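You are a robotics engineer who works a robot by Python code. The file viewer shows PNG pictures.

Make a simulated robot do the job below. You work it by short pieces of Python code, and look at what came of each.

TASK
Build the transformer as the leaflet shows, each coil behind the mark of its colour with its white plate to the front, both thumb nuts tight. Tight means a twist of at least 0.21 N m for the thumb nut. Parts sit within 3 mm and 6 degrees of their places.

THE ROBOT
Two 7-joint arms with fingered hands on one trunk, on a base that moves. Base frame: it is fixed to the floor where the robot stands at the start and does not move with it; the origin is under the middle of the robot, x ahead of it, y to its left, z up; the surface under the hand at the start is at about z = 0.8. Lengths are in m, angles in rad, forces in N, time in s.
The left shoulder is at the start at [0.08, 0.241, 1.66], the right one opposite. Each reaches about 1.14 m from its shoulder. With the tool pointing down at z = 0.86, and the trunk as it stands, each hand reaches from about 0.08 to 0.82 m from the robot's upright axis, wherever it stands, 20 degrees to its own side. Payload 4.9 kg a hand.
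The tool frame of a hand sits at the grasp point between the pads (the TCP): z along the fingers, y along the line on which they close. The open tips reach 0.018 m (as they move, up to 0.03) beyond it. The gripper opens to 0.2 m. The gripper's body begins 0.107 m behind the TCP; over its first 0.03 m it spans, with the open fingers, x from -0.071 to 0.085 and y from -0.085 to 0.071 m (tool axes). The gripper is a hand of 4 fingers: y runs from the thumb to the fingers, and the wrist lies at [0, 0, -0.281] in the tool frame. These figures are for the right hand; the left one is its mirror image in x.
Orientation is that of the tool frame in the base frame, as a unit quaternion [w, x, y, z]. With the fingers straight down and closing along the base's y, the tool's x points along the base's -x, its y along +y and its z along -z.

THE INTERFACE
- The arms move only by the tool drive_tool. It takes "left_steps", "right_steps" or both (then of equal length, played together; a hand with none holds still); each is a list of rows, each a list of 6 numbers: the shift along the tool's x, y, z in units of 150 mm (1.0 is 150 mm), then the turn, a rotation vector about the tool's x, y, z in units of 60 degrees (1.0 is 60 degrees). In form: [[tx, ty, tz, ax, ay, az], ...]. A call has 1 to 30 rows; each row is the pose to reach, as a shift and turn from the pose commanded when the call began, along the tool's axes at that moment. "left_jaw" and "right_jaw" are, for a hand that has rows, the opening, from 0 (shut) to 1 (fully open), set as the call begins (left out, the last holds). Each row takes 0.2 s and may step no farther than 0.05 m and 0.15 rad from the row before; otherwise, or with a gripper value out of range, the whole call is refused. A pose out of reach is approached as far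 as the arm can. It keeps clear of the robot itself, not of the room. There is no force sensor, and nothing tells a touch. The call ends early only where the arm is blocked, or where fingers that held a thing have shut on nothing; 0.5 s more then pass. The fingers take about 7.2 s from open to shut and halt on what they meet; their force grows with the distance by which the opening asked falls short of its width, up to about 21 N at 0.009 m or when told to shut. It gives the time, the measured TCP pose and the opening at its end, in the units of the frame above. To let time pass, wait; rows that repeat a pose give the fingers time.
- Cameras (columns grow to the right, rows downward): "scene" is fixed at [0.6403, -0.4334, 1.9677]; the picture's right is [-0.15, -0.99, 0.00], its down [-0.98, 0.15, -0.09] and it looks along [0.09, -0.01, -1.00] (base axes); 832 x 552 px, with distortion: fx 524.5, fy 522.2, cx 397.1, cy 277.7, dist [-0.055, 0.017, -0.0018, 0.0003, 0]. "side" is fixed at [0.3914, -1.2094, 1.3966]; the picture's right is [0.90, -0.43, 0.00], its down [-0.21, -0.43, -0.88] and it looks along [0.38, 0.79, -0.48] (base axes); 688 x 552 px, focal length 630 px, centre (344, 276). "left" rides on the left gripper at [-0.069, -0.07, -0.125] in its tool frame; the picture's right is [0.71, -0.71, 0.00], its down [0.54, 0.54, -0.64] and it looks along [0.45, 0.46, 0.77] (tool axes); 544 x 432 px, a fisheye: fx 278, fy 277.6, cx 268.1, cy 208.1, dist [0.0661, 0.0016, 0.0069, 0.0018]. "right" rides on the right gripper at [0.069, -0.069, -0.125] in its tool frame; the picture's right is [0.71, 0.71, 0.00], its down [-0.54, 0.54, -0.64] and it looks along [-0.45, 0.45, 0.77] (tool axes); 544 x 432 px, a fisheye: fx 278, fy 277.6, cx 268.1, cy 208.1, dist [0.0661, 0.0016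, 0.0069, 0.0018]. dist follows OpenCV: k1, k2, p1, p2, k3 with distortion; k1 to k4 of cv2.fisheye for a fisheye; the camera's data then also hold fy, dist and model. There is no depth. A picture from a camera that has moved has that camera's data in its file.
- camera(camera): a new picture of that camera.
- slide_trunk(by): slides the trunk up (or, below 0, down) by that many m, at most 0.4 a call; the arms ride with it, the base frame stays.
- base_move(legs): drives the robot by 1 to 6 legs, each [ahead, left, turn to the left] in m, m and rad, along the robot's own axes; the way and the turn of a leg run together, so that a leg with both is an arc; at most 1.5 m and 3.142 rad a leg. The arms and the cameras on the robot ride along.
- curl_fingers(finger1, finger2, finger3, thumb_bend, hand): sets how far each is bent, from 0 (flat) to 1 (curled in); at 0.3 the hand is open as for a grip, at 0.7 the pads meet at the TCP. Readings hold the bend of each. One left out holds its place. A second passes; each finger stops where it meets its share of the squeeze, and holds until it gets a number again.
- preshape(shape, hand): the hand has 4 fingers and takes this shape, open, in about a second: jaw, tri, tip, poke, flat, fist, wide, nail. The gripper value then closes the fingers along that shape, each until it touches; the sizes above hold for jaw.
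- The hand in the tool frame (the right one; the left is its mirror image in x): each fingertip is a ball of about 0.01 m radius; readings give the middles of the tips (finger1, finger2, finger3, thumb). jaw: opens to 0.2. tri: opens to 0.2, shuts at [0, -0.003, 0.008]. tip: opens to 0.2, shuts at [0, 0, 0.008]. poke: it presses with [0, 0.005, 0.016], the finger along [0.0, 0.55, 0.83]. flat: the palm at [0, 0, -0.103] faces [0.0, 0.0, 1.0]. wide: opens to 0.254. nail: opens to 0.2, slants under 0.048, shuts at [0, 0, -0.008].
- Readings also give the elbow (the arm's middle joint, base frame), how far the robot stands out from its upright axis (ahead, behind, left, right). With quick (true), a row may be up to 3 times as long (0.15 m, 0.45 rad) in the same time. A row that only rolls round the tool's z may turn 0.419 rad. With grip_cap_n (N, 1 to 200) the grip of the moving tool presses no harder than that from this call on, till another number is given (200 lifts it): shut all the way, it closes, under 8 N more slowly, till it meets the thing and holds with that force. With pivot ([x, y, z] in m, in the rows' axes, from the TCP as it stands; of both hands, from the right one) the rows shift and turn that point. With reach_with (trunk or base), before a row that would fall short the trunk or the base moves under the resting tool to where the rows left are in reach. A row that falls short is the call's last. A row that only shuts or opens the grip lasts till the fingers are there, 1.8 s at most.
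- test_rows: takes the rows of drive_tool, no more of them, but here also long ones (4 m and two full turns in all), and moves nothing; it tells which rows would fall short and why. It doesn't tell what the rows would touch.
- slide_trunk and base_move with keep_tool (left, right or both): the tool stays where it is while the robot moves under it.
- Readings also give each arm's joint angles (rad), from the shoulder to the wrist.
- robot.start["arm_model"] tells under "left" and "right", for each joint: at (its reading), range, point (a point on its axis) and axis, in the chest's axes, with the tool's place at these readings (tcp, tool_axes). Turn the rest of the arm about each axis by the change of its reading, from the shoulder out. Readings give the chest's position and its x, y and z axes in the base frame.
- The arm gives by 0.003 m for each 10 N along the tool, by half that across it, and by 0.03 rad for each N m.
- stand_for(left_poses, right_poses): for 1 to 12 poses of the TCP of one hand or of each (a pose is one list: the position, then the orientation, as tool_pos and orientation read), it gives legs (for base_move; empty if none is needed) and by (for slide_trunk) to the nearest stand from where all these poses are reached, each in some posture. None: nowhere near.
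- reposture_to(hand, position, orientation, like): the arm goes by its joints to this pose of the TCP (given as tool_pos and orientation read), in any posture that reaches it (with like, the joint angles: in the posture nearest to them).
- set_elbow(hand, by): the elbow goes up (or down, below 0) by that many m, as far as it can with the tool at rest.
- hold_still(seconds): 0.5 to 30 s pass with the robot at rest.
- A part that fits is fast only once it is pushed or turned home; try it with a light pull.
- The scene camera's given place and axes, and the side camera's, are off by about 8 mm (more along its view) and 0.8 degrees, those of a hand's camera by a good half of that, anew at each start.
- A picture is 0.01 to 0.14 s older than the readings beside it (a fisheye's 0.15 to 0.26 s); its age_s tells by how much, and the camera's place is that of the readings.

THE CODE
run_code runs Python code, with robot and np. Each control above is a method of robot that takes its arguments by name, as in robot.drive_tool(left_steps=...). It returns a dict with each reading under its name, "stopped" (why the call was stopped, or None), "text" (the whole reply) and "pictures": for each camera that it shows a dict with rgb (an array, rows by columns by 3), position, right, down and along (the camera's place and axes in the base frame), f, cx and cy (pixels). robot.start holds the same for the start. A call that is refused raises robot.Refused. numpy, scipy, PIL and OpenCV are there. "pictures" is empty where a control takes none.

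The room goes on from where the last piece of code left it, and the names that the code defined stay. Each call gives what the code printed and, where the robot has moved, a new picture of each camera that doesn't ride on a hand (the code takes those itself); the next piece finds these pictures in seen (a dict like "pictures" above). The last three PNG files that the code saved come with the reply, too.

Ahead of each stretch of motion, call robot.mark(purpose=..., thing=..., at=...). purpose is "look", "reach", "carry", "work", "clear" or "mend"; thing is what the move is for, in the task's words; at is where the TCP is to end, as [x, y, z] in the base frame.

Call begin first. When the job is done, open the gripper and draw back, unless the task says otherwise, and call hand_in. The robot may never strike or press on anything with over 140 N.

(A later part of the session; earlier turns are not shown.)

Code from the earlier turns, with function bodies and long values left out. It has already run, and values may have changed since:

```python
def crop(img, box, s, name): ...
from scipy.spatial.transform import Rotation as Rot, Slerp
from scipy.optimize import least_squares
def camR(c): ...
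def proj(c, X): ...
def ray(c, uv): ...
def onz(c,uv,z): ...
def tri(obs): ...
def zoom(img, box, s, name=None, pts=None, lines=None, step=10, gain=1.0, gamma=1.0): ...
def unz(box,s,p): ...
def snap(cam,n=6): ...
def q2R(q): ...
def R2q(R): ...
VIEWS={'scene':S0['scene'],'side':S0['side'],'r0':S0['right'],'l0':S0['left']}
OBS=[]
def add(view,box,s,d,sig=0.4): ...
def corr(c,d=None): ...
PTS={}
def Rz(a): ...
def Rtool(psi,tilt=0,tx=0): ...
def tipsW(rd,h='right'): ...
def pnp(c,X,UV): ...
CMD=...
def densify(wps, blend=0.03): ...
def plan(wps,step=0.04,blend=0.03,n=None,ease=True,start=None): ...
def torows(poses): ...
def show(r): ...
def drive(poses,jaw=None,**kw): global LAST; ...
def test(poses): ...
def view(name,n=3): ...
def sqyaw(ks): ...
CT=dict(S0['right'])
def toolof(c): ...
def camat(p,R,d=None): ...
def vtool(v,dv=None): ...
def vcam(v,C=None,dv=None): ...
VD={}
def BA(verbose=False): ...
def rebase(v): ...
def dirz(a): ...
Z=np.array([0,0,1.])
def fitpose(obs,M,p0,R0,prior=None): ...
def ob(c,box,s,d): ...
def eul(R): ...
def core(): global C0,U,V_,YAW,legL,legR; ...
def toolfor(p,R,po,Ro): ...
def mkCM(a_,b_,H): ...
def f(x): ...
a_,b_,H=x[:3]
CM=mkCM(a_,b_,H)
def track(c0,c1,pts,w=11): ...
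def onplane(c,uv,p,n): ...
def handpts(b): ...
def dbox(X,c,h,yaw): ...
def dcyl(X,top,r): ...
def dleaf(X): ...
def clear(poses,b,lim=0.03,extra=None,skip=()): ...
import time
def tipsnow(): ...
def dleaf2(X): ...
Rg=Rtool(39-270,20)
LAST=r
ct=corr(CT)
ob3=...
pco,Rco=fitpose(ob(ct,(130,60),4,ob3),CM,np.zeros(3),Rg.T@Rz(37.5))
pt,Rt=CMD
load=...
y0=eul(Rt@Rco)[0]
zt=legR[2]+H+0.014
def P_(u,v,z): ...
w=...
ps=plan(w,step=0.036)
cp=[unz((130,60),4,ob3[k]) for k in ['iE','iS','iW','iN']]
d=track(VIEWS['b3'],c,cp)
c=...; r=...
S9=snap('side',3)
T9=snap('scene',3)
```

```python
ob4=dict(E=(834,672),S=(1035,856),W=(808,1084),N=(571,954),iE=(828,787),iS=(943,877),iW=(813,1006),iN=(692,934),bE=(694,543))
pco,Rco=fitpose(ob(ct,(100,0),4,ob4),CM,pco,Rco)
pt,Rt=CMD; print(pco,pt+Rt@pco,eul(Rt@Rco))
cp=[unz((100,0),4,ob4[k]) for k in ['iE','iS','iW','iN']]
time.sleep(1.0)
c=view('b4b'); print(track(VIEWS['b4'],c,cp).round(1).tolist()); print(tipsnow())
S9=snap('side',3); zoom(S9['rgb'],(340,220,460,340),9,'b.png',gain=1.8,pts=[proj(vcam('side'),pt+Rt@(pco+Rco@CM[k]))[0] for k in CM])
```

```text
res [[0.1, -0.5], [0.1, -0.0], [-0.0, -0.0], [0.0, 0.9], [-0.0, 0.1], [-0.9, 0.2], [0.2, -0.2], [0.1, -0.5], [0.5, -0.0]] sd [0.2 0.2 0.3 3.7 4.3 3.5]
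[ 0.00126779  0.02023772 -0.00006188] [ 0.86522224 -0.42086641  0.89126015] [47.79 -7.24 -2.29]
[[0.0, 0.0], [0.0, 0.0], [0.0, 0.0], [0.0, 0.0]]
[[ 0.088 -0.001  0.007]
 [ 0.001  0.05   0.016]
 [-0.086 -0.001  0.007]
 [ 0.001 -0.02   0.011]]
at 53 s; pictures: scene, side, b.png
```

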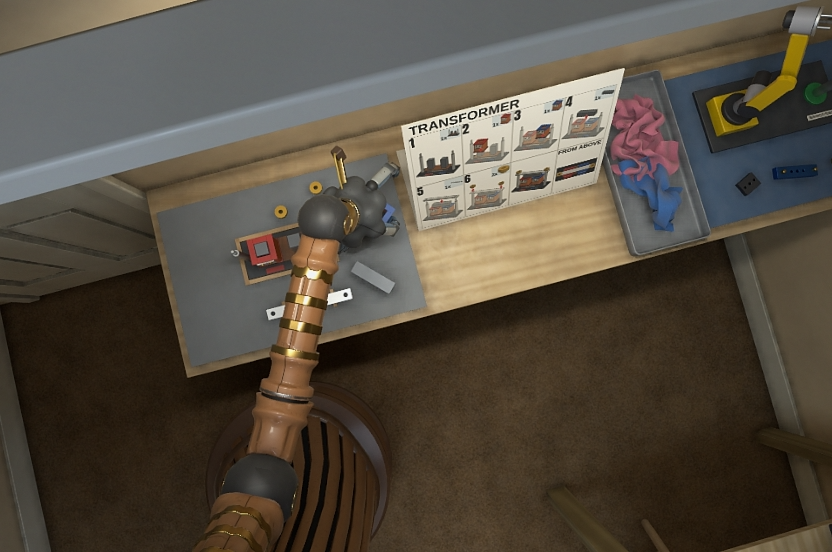

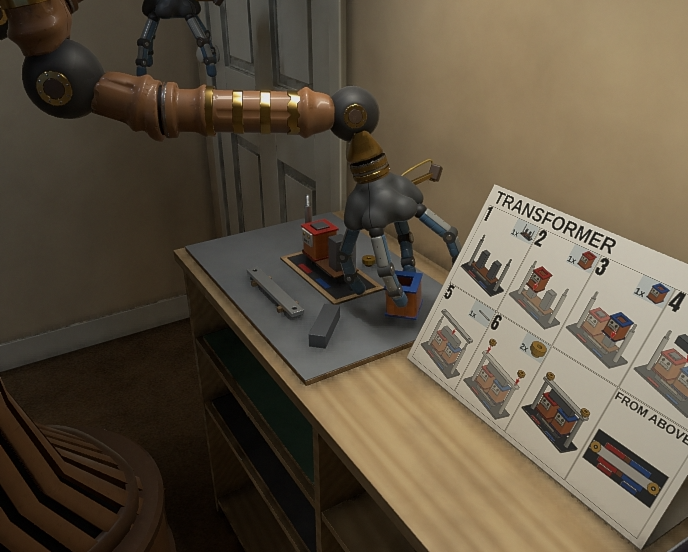

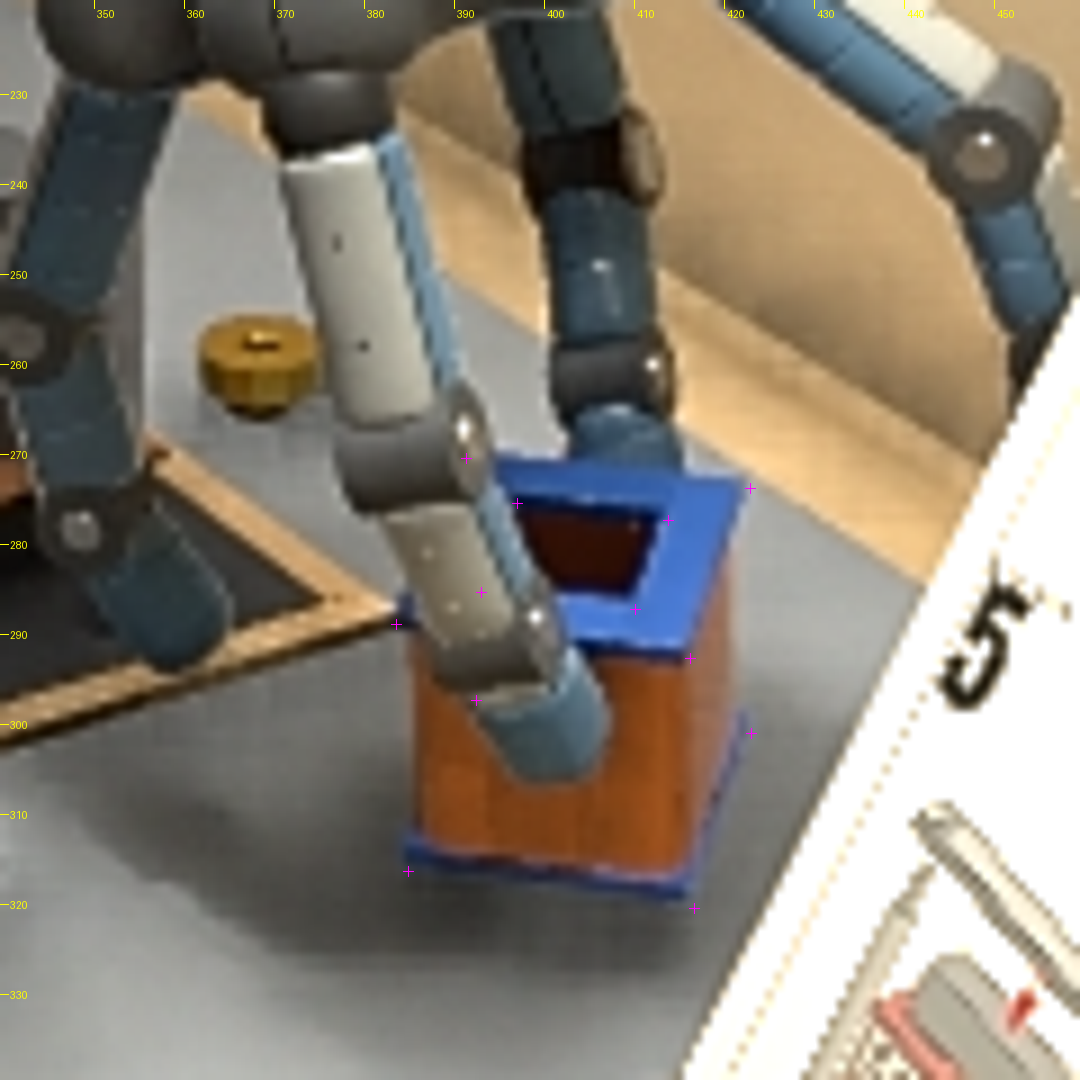

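```python
load=np.array([pco+Rco@[x_*a_,y_*a_,-z_*H] for x_ in(-1,-.5,0,.5,1) for y_ in(-1,-.5,0,.5,1) for z_ in(0,.5,1) if abs(x_)==1 or abs(y_)==1])
w=[toolfor(P_(0.0,-0.205,0.925),Rz(63),pco,Rco), toolfor(P_(-0.075,-0.135,zt),Rz(115),pco,Rco),toolfor(P_(-0.075,-0.035,zt+0.008),Rz(YAW+175),pco,Rco), toolfor(np.r_[legR[:2],zt],Rz(YAW+180),pco,Rco)]
ps=plan(w,step=0.034); print(len(ps)); m=clear(ps,[0.39,.53,.39,.66],extra=load,skip=('blue',))
clear([w[-1],(w[-1][0]-0.0755*Z,w[-1][1])],[0.39,.53,.39,.66],skip=('blue',))
if m>0.006:
    robot.mark(purpose='carry',thing='blue coil',at=ps[-1][0].tolist())
    r=drive(ps)
    c=view('b5'); print(track(VIEWS['b4'],c,cp).round(1).tolist())
    zoom(c['rgb'],(100,0,460,290),4,'a.png',step=20,gain=1.3,gamma=0.85)
    S9=snap('side',3); zoom(S9['rgb'],(290,170,375,290),10,'b.png',gain=1.8)
    T9=snap('scene',3); zoom(T9['rgb'],(215,205,345,295),10,'c.png',gain=1.4)
```

```text
27
{'mat': (26.3, 'load', 0), 'leaflet': (28.0, 'f1', 0), 'postR': (11.7, 'th', 4.75), 'red': (23.3, 'load', 26), 'legR': (15.4, 'load', 25.25)}
{'postL': (19.3, 'f1', 1), 'postR': (18.4, 'f3', 0.25), 'red': (-1.6, 'f1', 1), 'legR': (8.8, 'f2', 1), 'frame': (29.0, 'f3', 1)}
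t 58.6 stopped None pos [0.8096, -0.2456, 0.9713] err mm [ 0.6 -0.3  1.1] mrad [ 2.4  8.3 -3. ]
 w 0.075 fingers [0.39, 0.51, 0.39, 0.7] [[0.0876, -0.0001, 0.0089], [-0.0001, 0.0509, 0.017], [-0.0864, -0.0004, 0.0084], [-0.0002, -0.0196, 0.0121]]
 q [-0.726, -0.112, 1.447, 1.742, 0.456, -1.686, -0.243] elbow [0.375, -0.2583, 1.2184] chest [0.1657, -0.0316, 1.6603]
[[0.0, 1.6], [0.0, 0.8], [-0.4, 0.6], [-0.2, 0.0]]
at 59 s; pictures: scene, side, a.png, b.png, c.png
```

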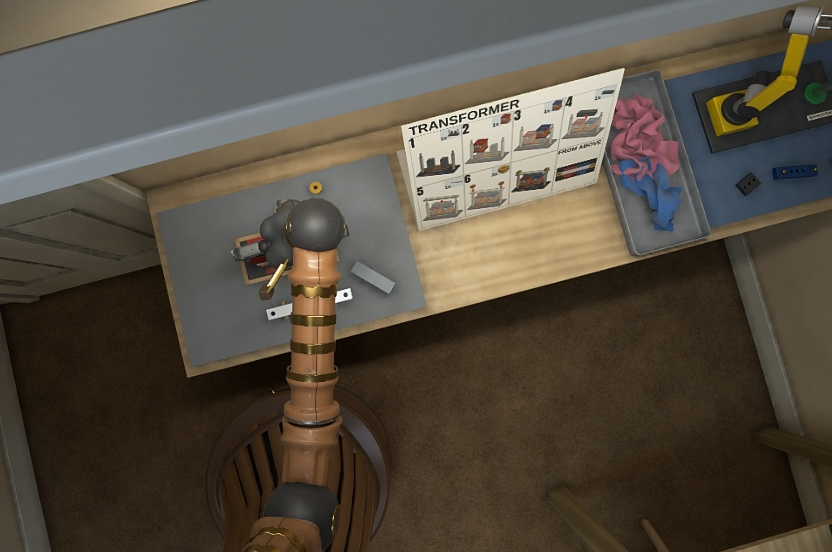

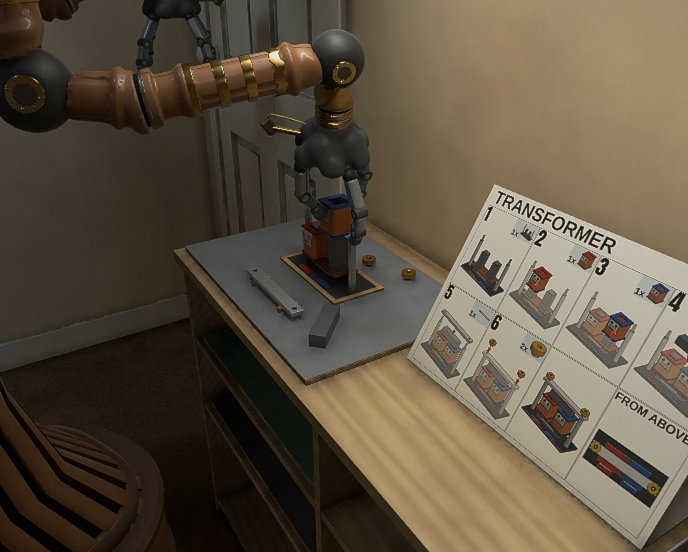

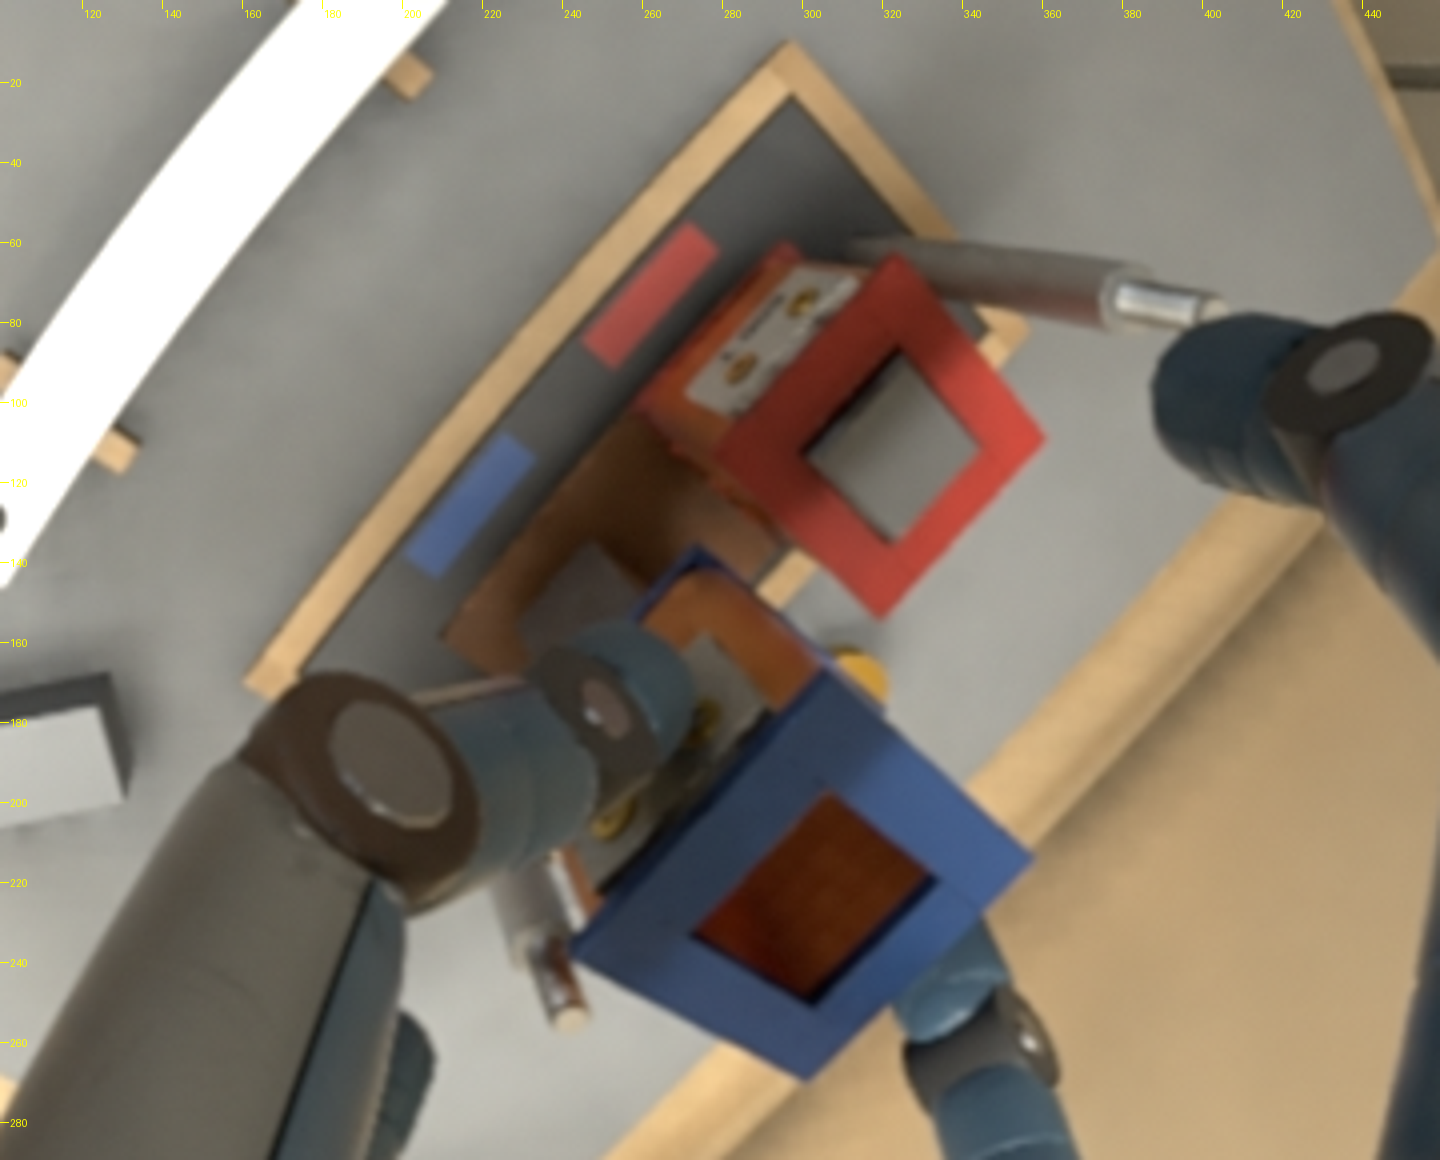

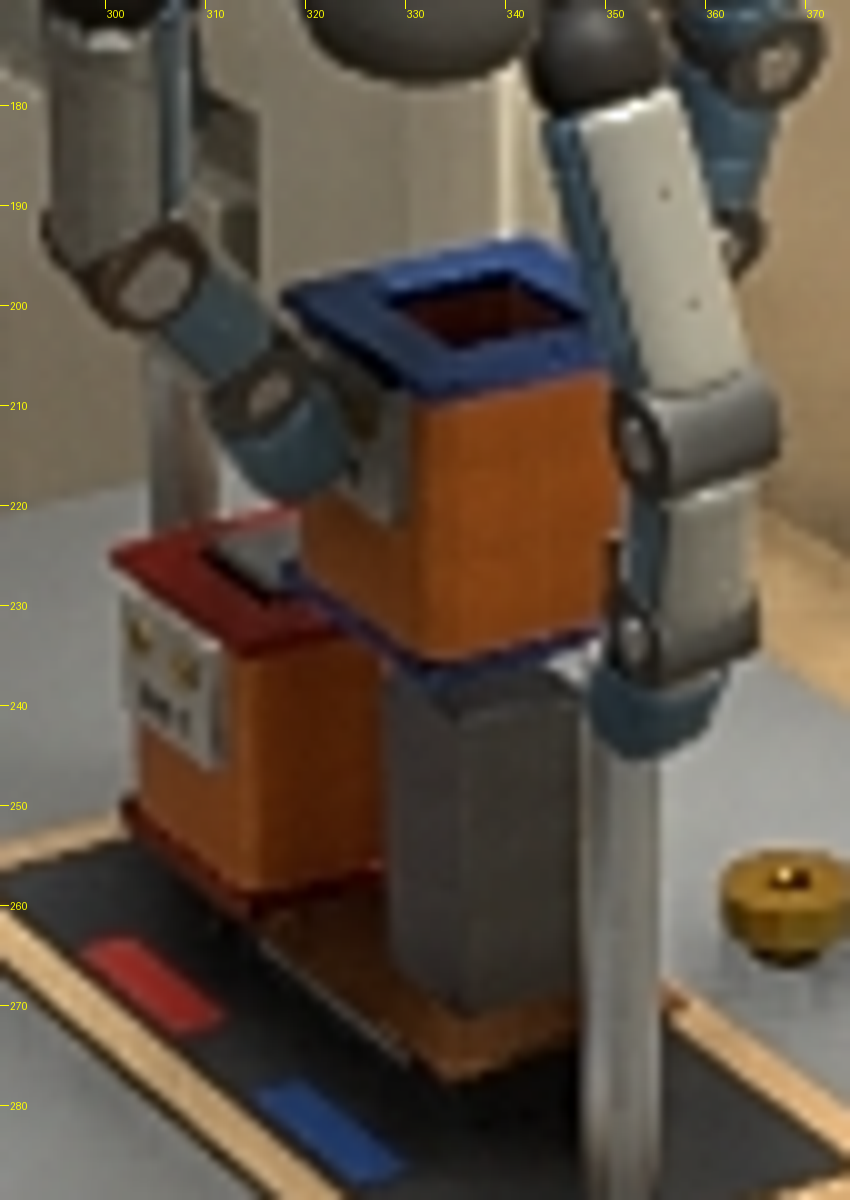

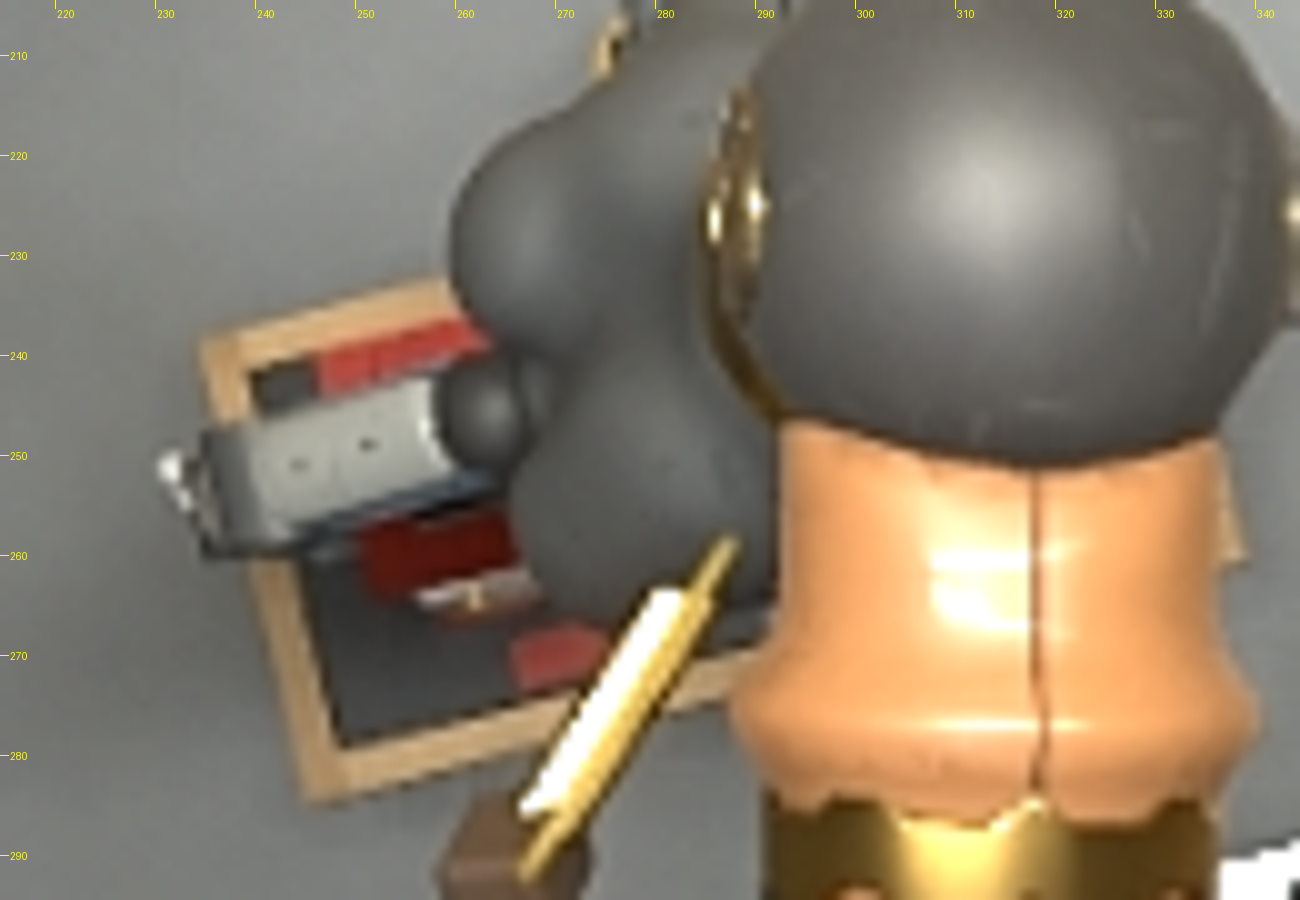

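```python
add('b5',(100,0),4,dict(foFL=(791,39),fiFL=(792,94),foFR=(242,683),fiFR=(295,669),foBL=(1031,328),fiBL=(991,328),mr=(651,296),mb=(470,505),sR=(570,1019),shL=(1122,298),pFR=(443,638),yW=(98,707),yN=(125,802)),0.4)
BA(); core(); B=np.c_[U,V_,Z]
ob5=dict(E=(833,673),S=(1035,858),W=(807,1084),N=(569,954),iE=(828,789),iS=(942,879),iW=(812,1007),iN=(690,935),bE=(694,544))
o=ob(vcam('b5'),(100,0),4,ob5)
p,R=fitpose(o,CM,np.r_[legR[:2],zt],Rz(YAW-180)); print(p,eul(R),'bottom off',np.round((p+R@[0,0,-H]-legR)@B*1000,1))
o2=ob(vcam('side'),(290,170),10,dict(E=(279,291),N=(416,392),S=(523,235),iE=(384,304),iN=(451,348),iW=(590,316),iS=(510,273),bN=(425,687),bE=(280,578)))
p,R=fitpose(o+o2,CM,np.r_[legR[:2],zt],Rz(YAW-180)); print(p,eul(R),'bottom off',np.round((p+R@[0,0,-H]-legR)@B*1000,1))
pr,Rr=fitpose(ob(vcam('b5'),(100,0),4,dict(E=(895,256),S=(1048,438),W=(880,620),N=(716,457)))+ob(vcam('scene'),(215,205),10,dict(E=(372,605),N=(627,539),W=(568,288),S=(315,353))),CM,legL,Rz(YAW-180)); print('red',(pr-legL)@B*1000,eul(Rr))
```

```text
scene [ 1.3  2.6 -1.2 12.3  5.1  7.5] +- [3.  3.1 1.8 2.7 2.7 1.5]
side [-1.9 -1.6  6.4 -3.7  6.6  1.8] +- [1.7 1.5 1.9 1.4 1.5 1.3]
right [-5.8 -5.5  2.6 -1.6  4.2  1.9] +- [0.4 0.4 0.4 1.1 1.3 1.4]
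scene rms 0.2 [] 
r0 rms 0.3 [] [-0.9 -0.7  0.5 -0.3  1.4  0.7]
side rms 0.34 [('riS', [-1.3, 0.2]), ('riN', [1.2, 0.5])] 
l0 rms 0.28 [] 
r1 rms 0.32 [] [ 0.3  0.4 -0.2  1.4  0.3  0.1]
r2 rms 0.21 [] [ 0.1 -0.7 -1.5 -0.4  0.3  0.3]
r3 rms 0.31 [] [-0.3 -0.2 -0.1 -0.1  0.3 -0.6]
r7 rms 0.18 [] [ 0.   0.4  0.4  0.1 -0.5 -0.5]
r9 rms 0.25 [] [-0.3  0.2  1.1 -1.6 -0.4 -0.3]
r13 rms 0.31 [] [ 0.2 -0.5 -0.7 -0.5 -1.4  1.8]
r11 rms 0.34 [] [ 0.6 -0.4  0.6 -2.   0.  -0.5]
b1 rms 0.29 [] [-0.2 -0.1  0.1 -0.  -0.2 -1.2]
b2 rms 0.26 [] [ 0.3  0.7 -0.2  0.4 -0.6 -0.1]
b5 rms 0.33 [('pFR', [-1.0, 0.2])] [-0.3  2.3  0.3  1.6  1.2  1.9]
tips [[-0.3, -0.2], [-0.7, -1.2], [1.1, 0.3], [-0.1, -0.2], [-1.0, 0.4], [0.7, 3.3]]
legs [ 0.821  -0.173   0.9021] [ 0.8288 -0.2424  0.9021] studs [ 0.8158 -0.1262  0.9483] [ 0.8347 -0.289   0.9482] yaw 6.57
res [[0.1, -0.4], [0.0, -0.1], [-0.1, 0.2], [0.1, 1.0], [-0.3, -0.0], [-0.9, 0.1], [0.1, -0.1], [0.2, -0.5], [0.6, -0.2]] sd [0.3 0.1 0.3 4.3 4.  3.3]
[ 0.82909135 -0.24024975  0.97483748] [-173.47   -0.36   -0.7 ] bottom off [ 0.1  2.8 15.8]
res [[0.1, -0.5], [-0.2, -0.1], [-0.2, 0.2], [0.2, 0.9], [-0.3, -0.1], [-1.0, 0.0], [0.1, -0.2], [0.2, -0.7], [0.6, 0.0], [-0.3, -0.3], [1.2, -0.4], [0.9, -0.2], [-1.2, -0.6], [0.3, 0.2], [0.1, 0.3], [-0.2, -0.5], [0.3, -0.2], [-0.0, -0.1]] sd [0.1 0.1 0.2 3.8 3.5 3. ]
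[ 0.82921794 -0.24026103  0.97460793] [-173.6    -0.34   -0.54] bottom off [ 0.3  2.6 15.6]
res [[0.6, -0.8], [-0.6, -0.0], [0.3, 0.2], [-1.1, 0.2], [-0.1, -0.6], [-0.4, -0.5], [-0.5, -0.4], [-0.2, -0.4]] sd [ 0.4  0.2  0.8 12.8 11.9  4.7]
red [ 0.52628442  1.00286342 -5.07109505] [-173.77    0.33    0.8 ]
at 59 s; pictures: none, as the robot has not moved
```

```python
rebase('b5')
pb=legR+B@[0.0003,0.0025,0.0156]
pbo=CMD[1].T@(pb-CMD[0]); Rco=CMD[1].T@R
T=lambda dz: toolfor(legR+dz*Z,Rz(YAW-180),pbo,Rco)
robot.mark(purpose='carry',thing='blue coil',at=T(-0.0615)[0].tolist())
cp=[unz((100,0),4,ob5[k]) for k in ['iE','iS','iW','iN']]
r=drive([T(0.009),T(0.004),T(0.0),T(-0.004),T(-0.008)])
c=view('b6'); d=track(VIEWS['b5'],c,cp); print(d.round(1).tolist())
zoom(c['rgb'],(100,0,460,290),3,'a.png',step=20,gain=1.3,gamma=0.85)
if np.abs(d).max()<1.3 and LAST['right_tool_pos'][2]-CMD[0][2]<0.003:
    r=drive(plan([T(-0.0615)],n=7))
    c=view('b7'); d=track(VIEWS['b5'],c,cp); print(d.round(1).tolist())
    zoom(c['rgb'],(100,0,460,290),4,'b.png',step=20,gain=1.3,gamma=0.85)
S9=snap('side',3); zoom(S9['rgb'],(290,180,375,300),8,'c.png',gain=1.8)
```

```text
rebase [0.3 2.1 1.7] [ 6.8  9.  -1. ]
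t 60.0 stopped None pos [0.8089, -0.2486, 0.9461] err mm [-0.  -3.3 -2.1] mrad [-4.  -3.1 -2.8]
 w 0.0743 fingers [0.39, 0.51, 0.39, 0.7] [[0.0876, -0.0001, 0.0089], [-0.0006, 0.0528, 0.0187], [-0.0864, -0.0004, 0.0084], [-0.0001, -0.0182, 0.0118]]
 q [-0.689, -0.133, 1.388, 1.693, 0.461, -1.614, -0.25] elbow [0.3707, -0.2643, 1.2153] chest [0.167, -0.0333, 1.6601]
[[-0.6, 5.2], [0.2, 5.0], [-1.6, 1.8], [-1.0, 2.2]]
at 60 s; pictures: scene, side, a.png, c.png
```

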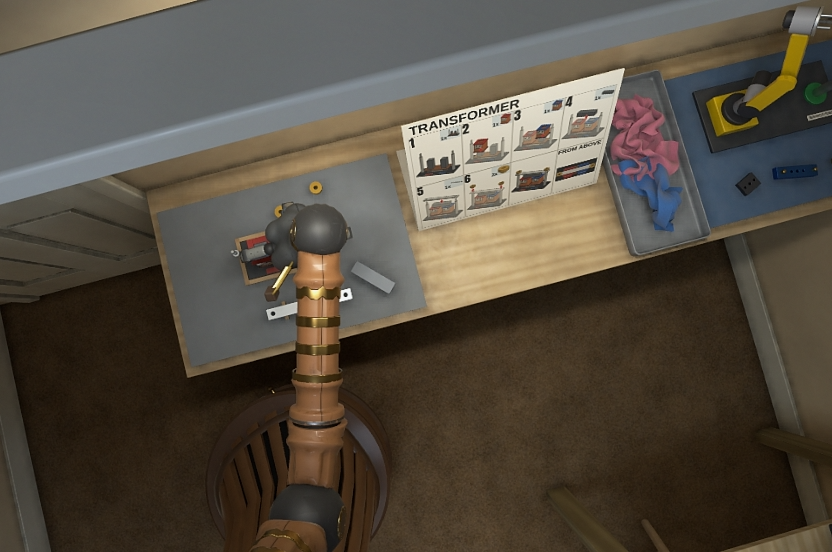

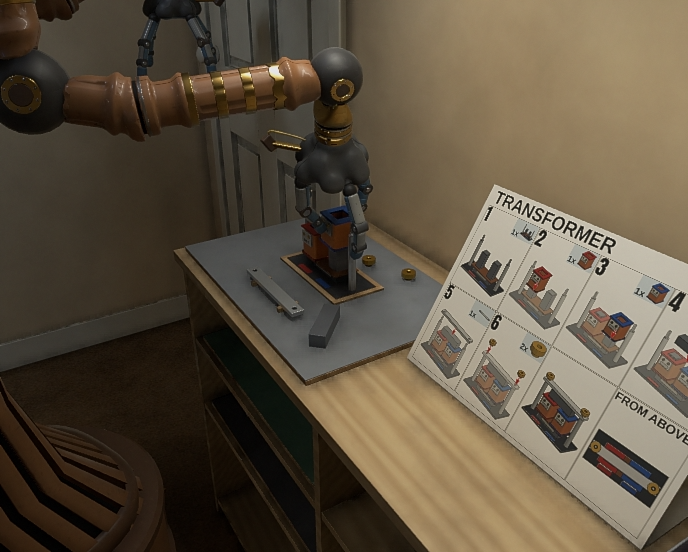

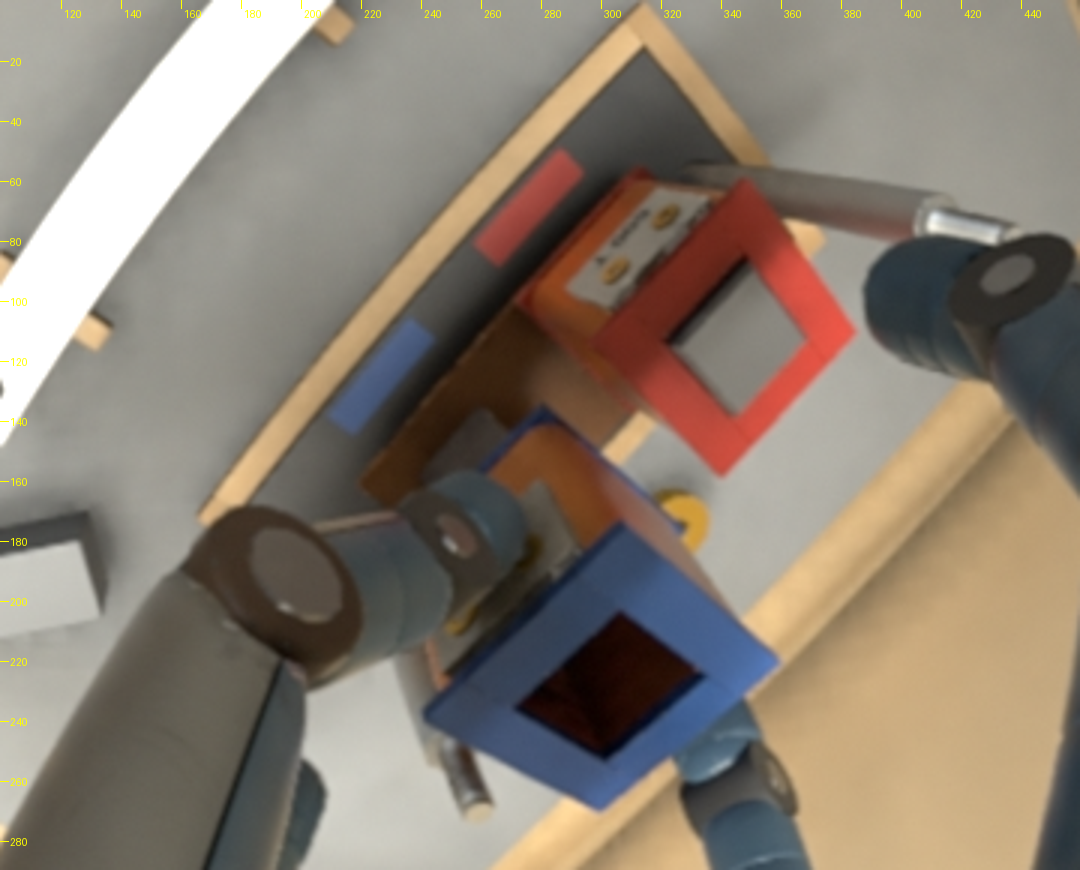

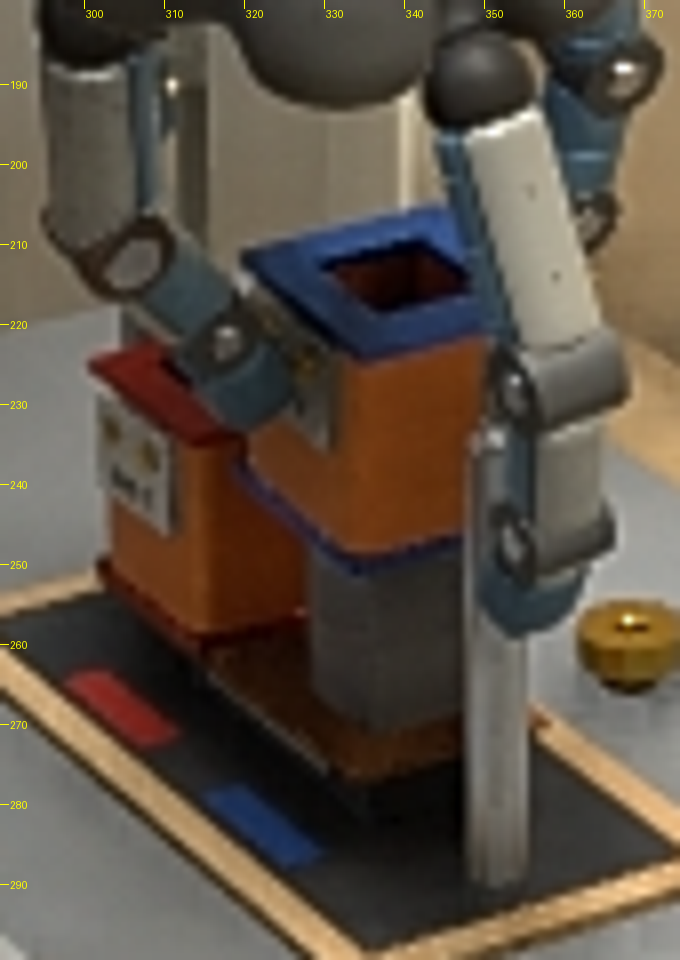

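```python
def locate(v,box,s,d,sig=0.4):
    add(v,box,s,d,sig)
    L=[(PTS[k],uv) for vv,k,uv,_ in OBS if vv==v and k in PTS]; X=np.array([a for a,b in L]); UV=np.array([b for a,b in L])
    s_=least_squares(lambda x:np.r_[((proj(vcam(v,None,x),X)-UV)/sig).ravel(),x/np.array([.0015]*3+[.004]*3)],np.zeros(6),x_scale=.001)
    VD[v]=s_.x; print(v,'dv',np.round(s_.x*1000,1),'res',np.round(s_.fun[:-6]*sig,1).reshape(-1,2).tolist())
locate('b6',(100,0),3,dict(foFL=(642,2),fiFL=(644,46),foFR=(196,517),foBL=(828,240),mr=(529,208),mb=(381,376),sR=(478,812),shL=(930,220),yW=(79,541),yN=(101,616)))
ob6=dict(E=(624,524),S=(780,661),W=(599,811),N=(423,719),iE=(619,609),iS=(706,676),iW=(604,762),iN=(513,708),bE=(544,403))
o=ob(vcam('b6'),(100,0),3,ob6); o2=ob(vcam('side'),(290,180),8,dict(E=(240,251),N=(360,348),bN=(353,577),bE=(232,472),iE=(319,261),iN=(380,313)))
p,R=fitpose(o+o2,CM,np.r_[legR[:2],zt],Rz(YAW-180)); print(p,eul(R),'bottom off',np.round((p+R@[0,0,-H]-legR)@B*1000,1),'top',np.round((p-legR)@B*1000,1))
pt,Rt=vtool('b6'); print((pt-CMD[0])@B*1000,Rot.from_matrix(Rt@CMD[1].T).as_rotvec()*1000)
```

```text
b6 dv [-0.9 -1.6  2.9 -1.5  2.1 -1.1] res [[0.3, -0.3], [-0.1, 0.1], [0.1, 0.8], [-0.7, -0.1], [0.0, -0.2], [0.0, 0.1], [-0.6, -0.7], [0.9, 0.2], [-0.3, -0.1], [0.3, 0.3]]
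res [[0.5, 0.1], [0.2, 0.2], [0.1, 0.9], [-0.4, 0.3], [-0.1, -0.2], [-0.7, -0.4], [0.3, -0.7], [-0.0, -0.7], [-0.4, 0.1], [0.1, -0.5], [0.5, 0.7], [0.2, -0.4], [0.3, -1.0], [-0.1, -0.2], [0.5, 0.2]] sd [0.2 0.1 0.2 3.9 3.7 3.1]
[ 0.829868   -0.24917187  0.95223729] [-173.11    0.69   -6.47] bottom off [ 0.9 -0.4 -6.5] top [ 0.2 -6.8 50.1]
[-0.82367185 -4.70529321  0.72597766] [-3.4039696  -1.26183973 -5.12953751]
at 60 s; pictures: none, as the robot has not moved
```

```python
p0,R0=CMD[0].copy(),CMD[1].copy()
r=drive([(p0+0.002*V_,R0),(p0+0.0038*V_-0.002*Z,R0),(p0+0.004*V_-0.006*Z,R0),(p0+0.004*V_-0.011*Z,R0)])
c=view('b7'); d=track(VIEWS['b5'],c,cp); print(d.round(1).tolist())
zoom(c['rgb'],(100,0,460,290),4,'a.png',step=20,gain=1.3,gamma=0.85)
S9=snap('side',3); zoom(S9['rgb'],(290,180,375,300),8,'c.png',gain=1.8)
```

```text
t 61.3 stopped None pos [0.8077, -0.2442, 0.9369] err mm [-0.8 -2.9 -0.3] mrad [-3.8 -2.6 -5.6]
 w 0.0739 fingers [0.39, 0.5, 0.39, 0.69] [[0.0876, -0.0001, 0.0089], [-0.0011, 0.0559, 0.0175], [-0.0864, -0.0004, 0.0084], [0.0, -0.0144, 0.0105]]
 q [-0.682, -0.133, 1.368, 1.67, 0.459, -1.59, -0.248] elbow [0.3682, -0.2603, 1.2138] chest [0.1649, -0.0329, 1.6593]
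[[6.6, 8.8], [4.0, 6.2], [3.6, 5.6], [7.0, 8.0]]
at 61 s; pictures: scene, side, a.png, c.png
```

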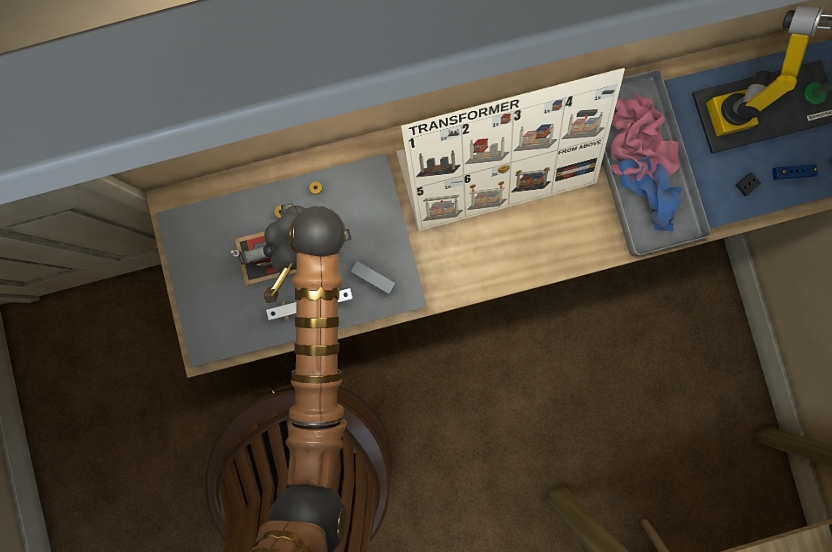

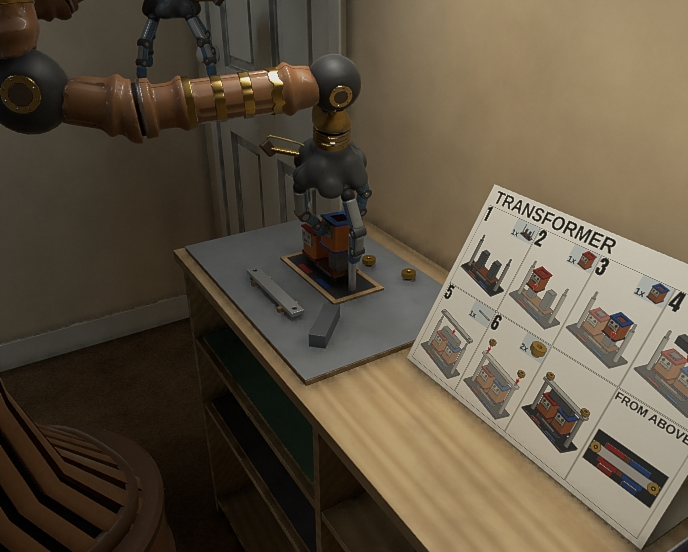

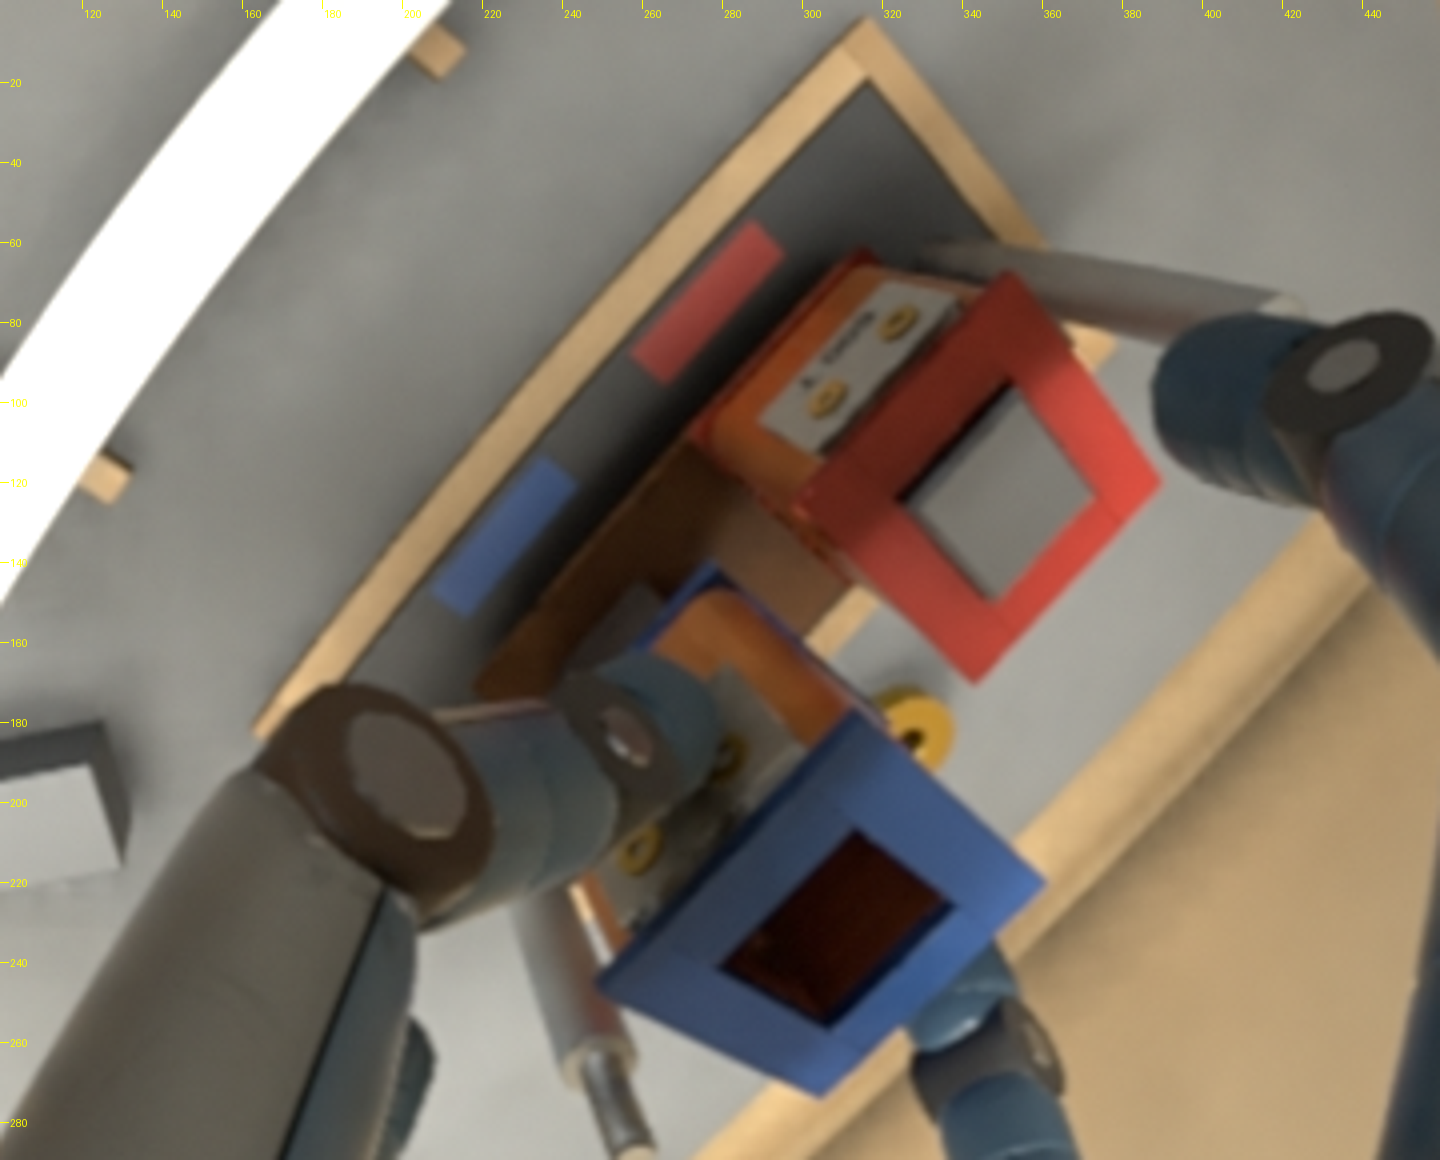

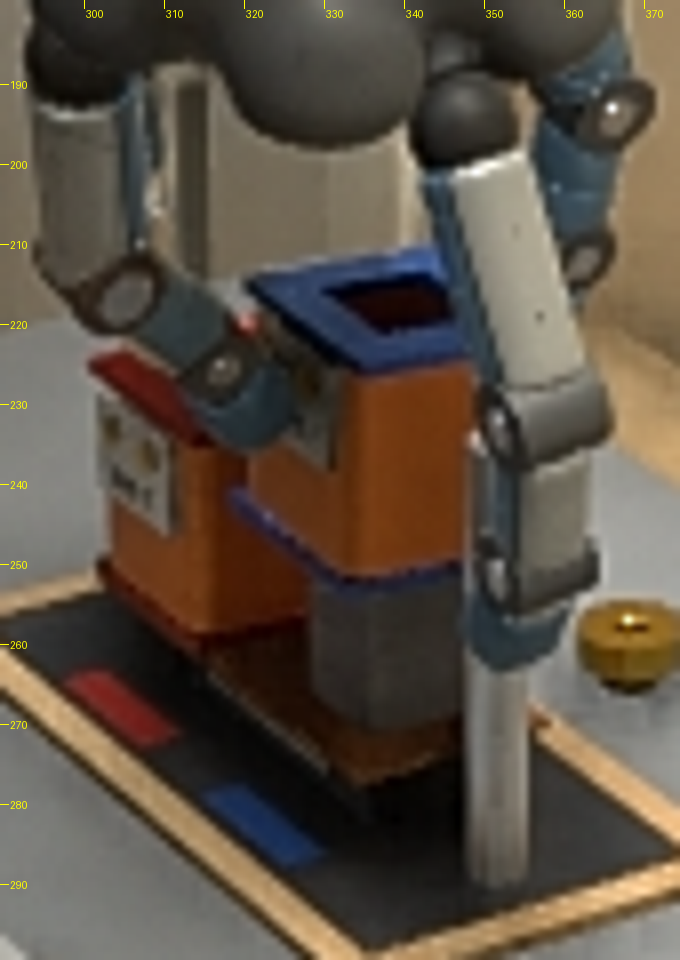

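```python
locate('b7',(100,0),4,dict(foFL=(867,17),fiFL=(868,77),foFR=(249,731),foBL=(1119,343),mr=(708,303),mb=(505,537),shR=(600,1068),yW=(90,765),yN=(122,868),n1=(912,742)))
ob7=dict(E=(861,720),S=(1048,883),W=(820,1100),N=(594,988),iE=(855,826),iS=(958,906),iW=(830,1030),iN=(717,968),bE=(713,561))
o=ob(vcam('b7'),(100,0),4,ob7); o2=ob(vcam('side'),(290,180),8,dict(E=(245,275),N=(360,363),bN=(346,595),bE=(229,497),iE=(323,289),iN=(381,332)))
p,R=fitpose(o+o2,CM,np.r_[legR[:2],zt],Rz(YAW-180)); print(p,eul(R),'bottom off',np.round((p+R@[0,0,-H]-legR)@B*1000,1),'top',np.round((p-legR)@B*1000,1))
pt,Rt=vtool('b7'); print((pt-CMD[0])@B*1000,Rot.from_matrix(Rt@CMD[1].T).as_rotvec()*1000)
```

```text
b7 dv [-0.7  2.   0.3 -2.8 -3.5 -1. ] res [[0.3, -0.6], [0.2, 0.1], [0.4, 0.7], [-0.2, 0.3], [0.2, -0.1], [-0.3, 0.0], [-0.2, -1.2], [-0.6, 0.5], [0.1, 0.2], [0.1, 0.5]]
res [[0.8, -0.7], [0.3, 0.2], [0.1, -0.1], [0.6, 1.4], [-0.6, 0.5], [-0.6, 0.4], [-0.2, -0.4], [-0.4, -0.5], [0.4, -0.4], [-0.7, 0.4], [0.0, 0.3], [0.3, 0.2], [0.2, 0.9], [-1.0, 0.0], [-0.1, 0.4]] sd [0.2 0.1 0.2 3.8 3.6 3.2]
[ 0.83231187 -0.24183523  0.94192782] [-173.41   -2.95   -1.41] bottom off [  0.6   1.6 -17. ] top [ 3.5  0.2 39.8]
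[-2.01229208 -2.32050767 -0.3342079 ] [-7.84804793 -3.70758849 -5.61951885]
at 61 s; pictures: none, as the robot has not moved
```

```python
p0,R0=CMD[0].copy(),CMD[1].copy(); dd=-0.002*U-0.0003*V_
cp=[unz((100,0),4,ob7[k]) for k in ['iE','iS','iW','iN']]
r=drive([(p0+dd-0.002*Z,R0),(p0+dd-0.008*Z,R0),(p0+dd-0.016*Z,R0),(p0+dd-0.022*Z,R0)])
c=view('b8'); d=track(VIEWS['b7'],c,cp); print(d.round(1).tolist())
if np.abs(d).max()<5 and LAST['right_tool_pos'][2]-CMD[0][2]<0.002:
    r=drive([(p0+dd-z*Z,R0) for z in (0.028,0.035,0.041,0.044)])
    c=view('b9'); d=track(VIEWS['b7'],c,cp); print(d.round(1).tolist())
zoom(c['rgb'],(100,20,460,310),4,'a.png',step=20,gain=1.3,gamma=0.85)
S9=snap('side',3); zoom(S9['rgb'],(290,180,375,300),8,'c.png',gain=1.8)
```

```text
t 62.5 stopped None pos [0.8059, -0.2454, 0.9148] err mm [-0.6 -3.6 -0.4] mrad [ -4.7 -10.   -5.3]
 w 0.0739 fingers [0.39, 0.5, 0.39, 0.69] [[0.0876, -0.0001, 0.0089], [-0.0002, 0.057, 0.0177], [-0.0864, -0.0004, 0.0084], [0.0, -0.0144, 0.0105]]
 q [-0.665, -0.141, 1.34, 1.623, 0.468, -1.534, -0.262] elbow [0.3656, -0.2675, 1.2162] chest [0.1644, -0.0326, 1.6594]
[[0.2, -0.6], [0.6, 0.2], [0.4, 0.2], [0.2, -0.2]]
t 63.5 stopped None pos [0.8068, -0.2453, 0.8919] err mm [ 0.3 -3.5 -1.3] mrad [-1.9 -9.8 -5.1]
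 w 0.074 fingers [0.39, 0.5, 0.39, 0.69] [[0.0876, -0.0001, 0.0089], [-0.0002, 0.057, 0.0177], [-0.0864, -0.0004, 0.0084], [0.0, -0.0144, 0.0105]]
 q [-0.674, -0.126, 1.358, 1.564, 0.456, -1.487, -0.295] elbow [0.3661, -0.2608, 1.214] chest [0.1645, -0.0328, 1.6594]
[[-1.2, -2.4], [1.4, -1.4], [-3.0, 4.8], [-1.8, -0.8]]
at 64 s; pictures: scene, side, a.png, c.png
```

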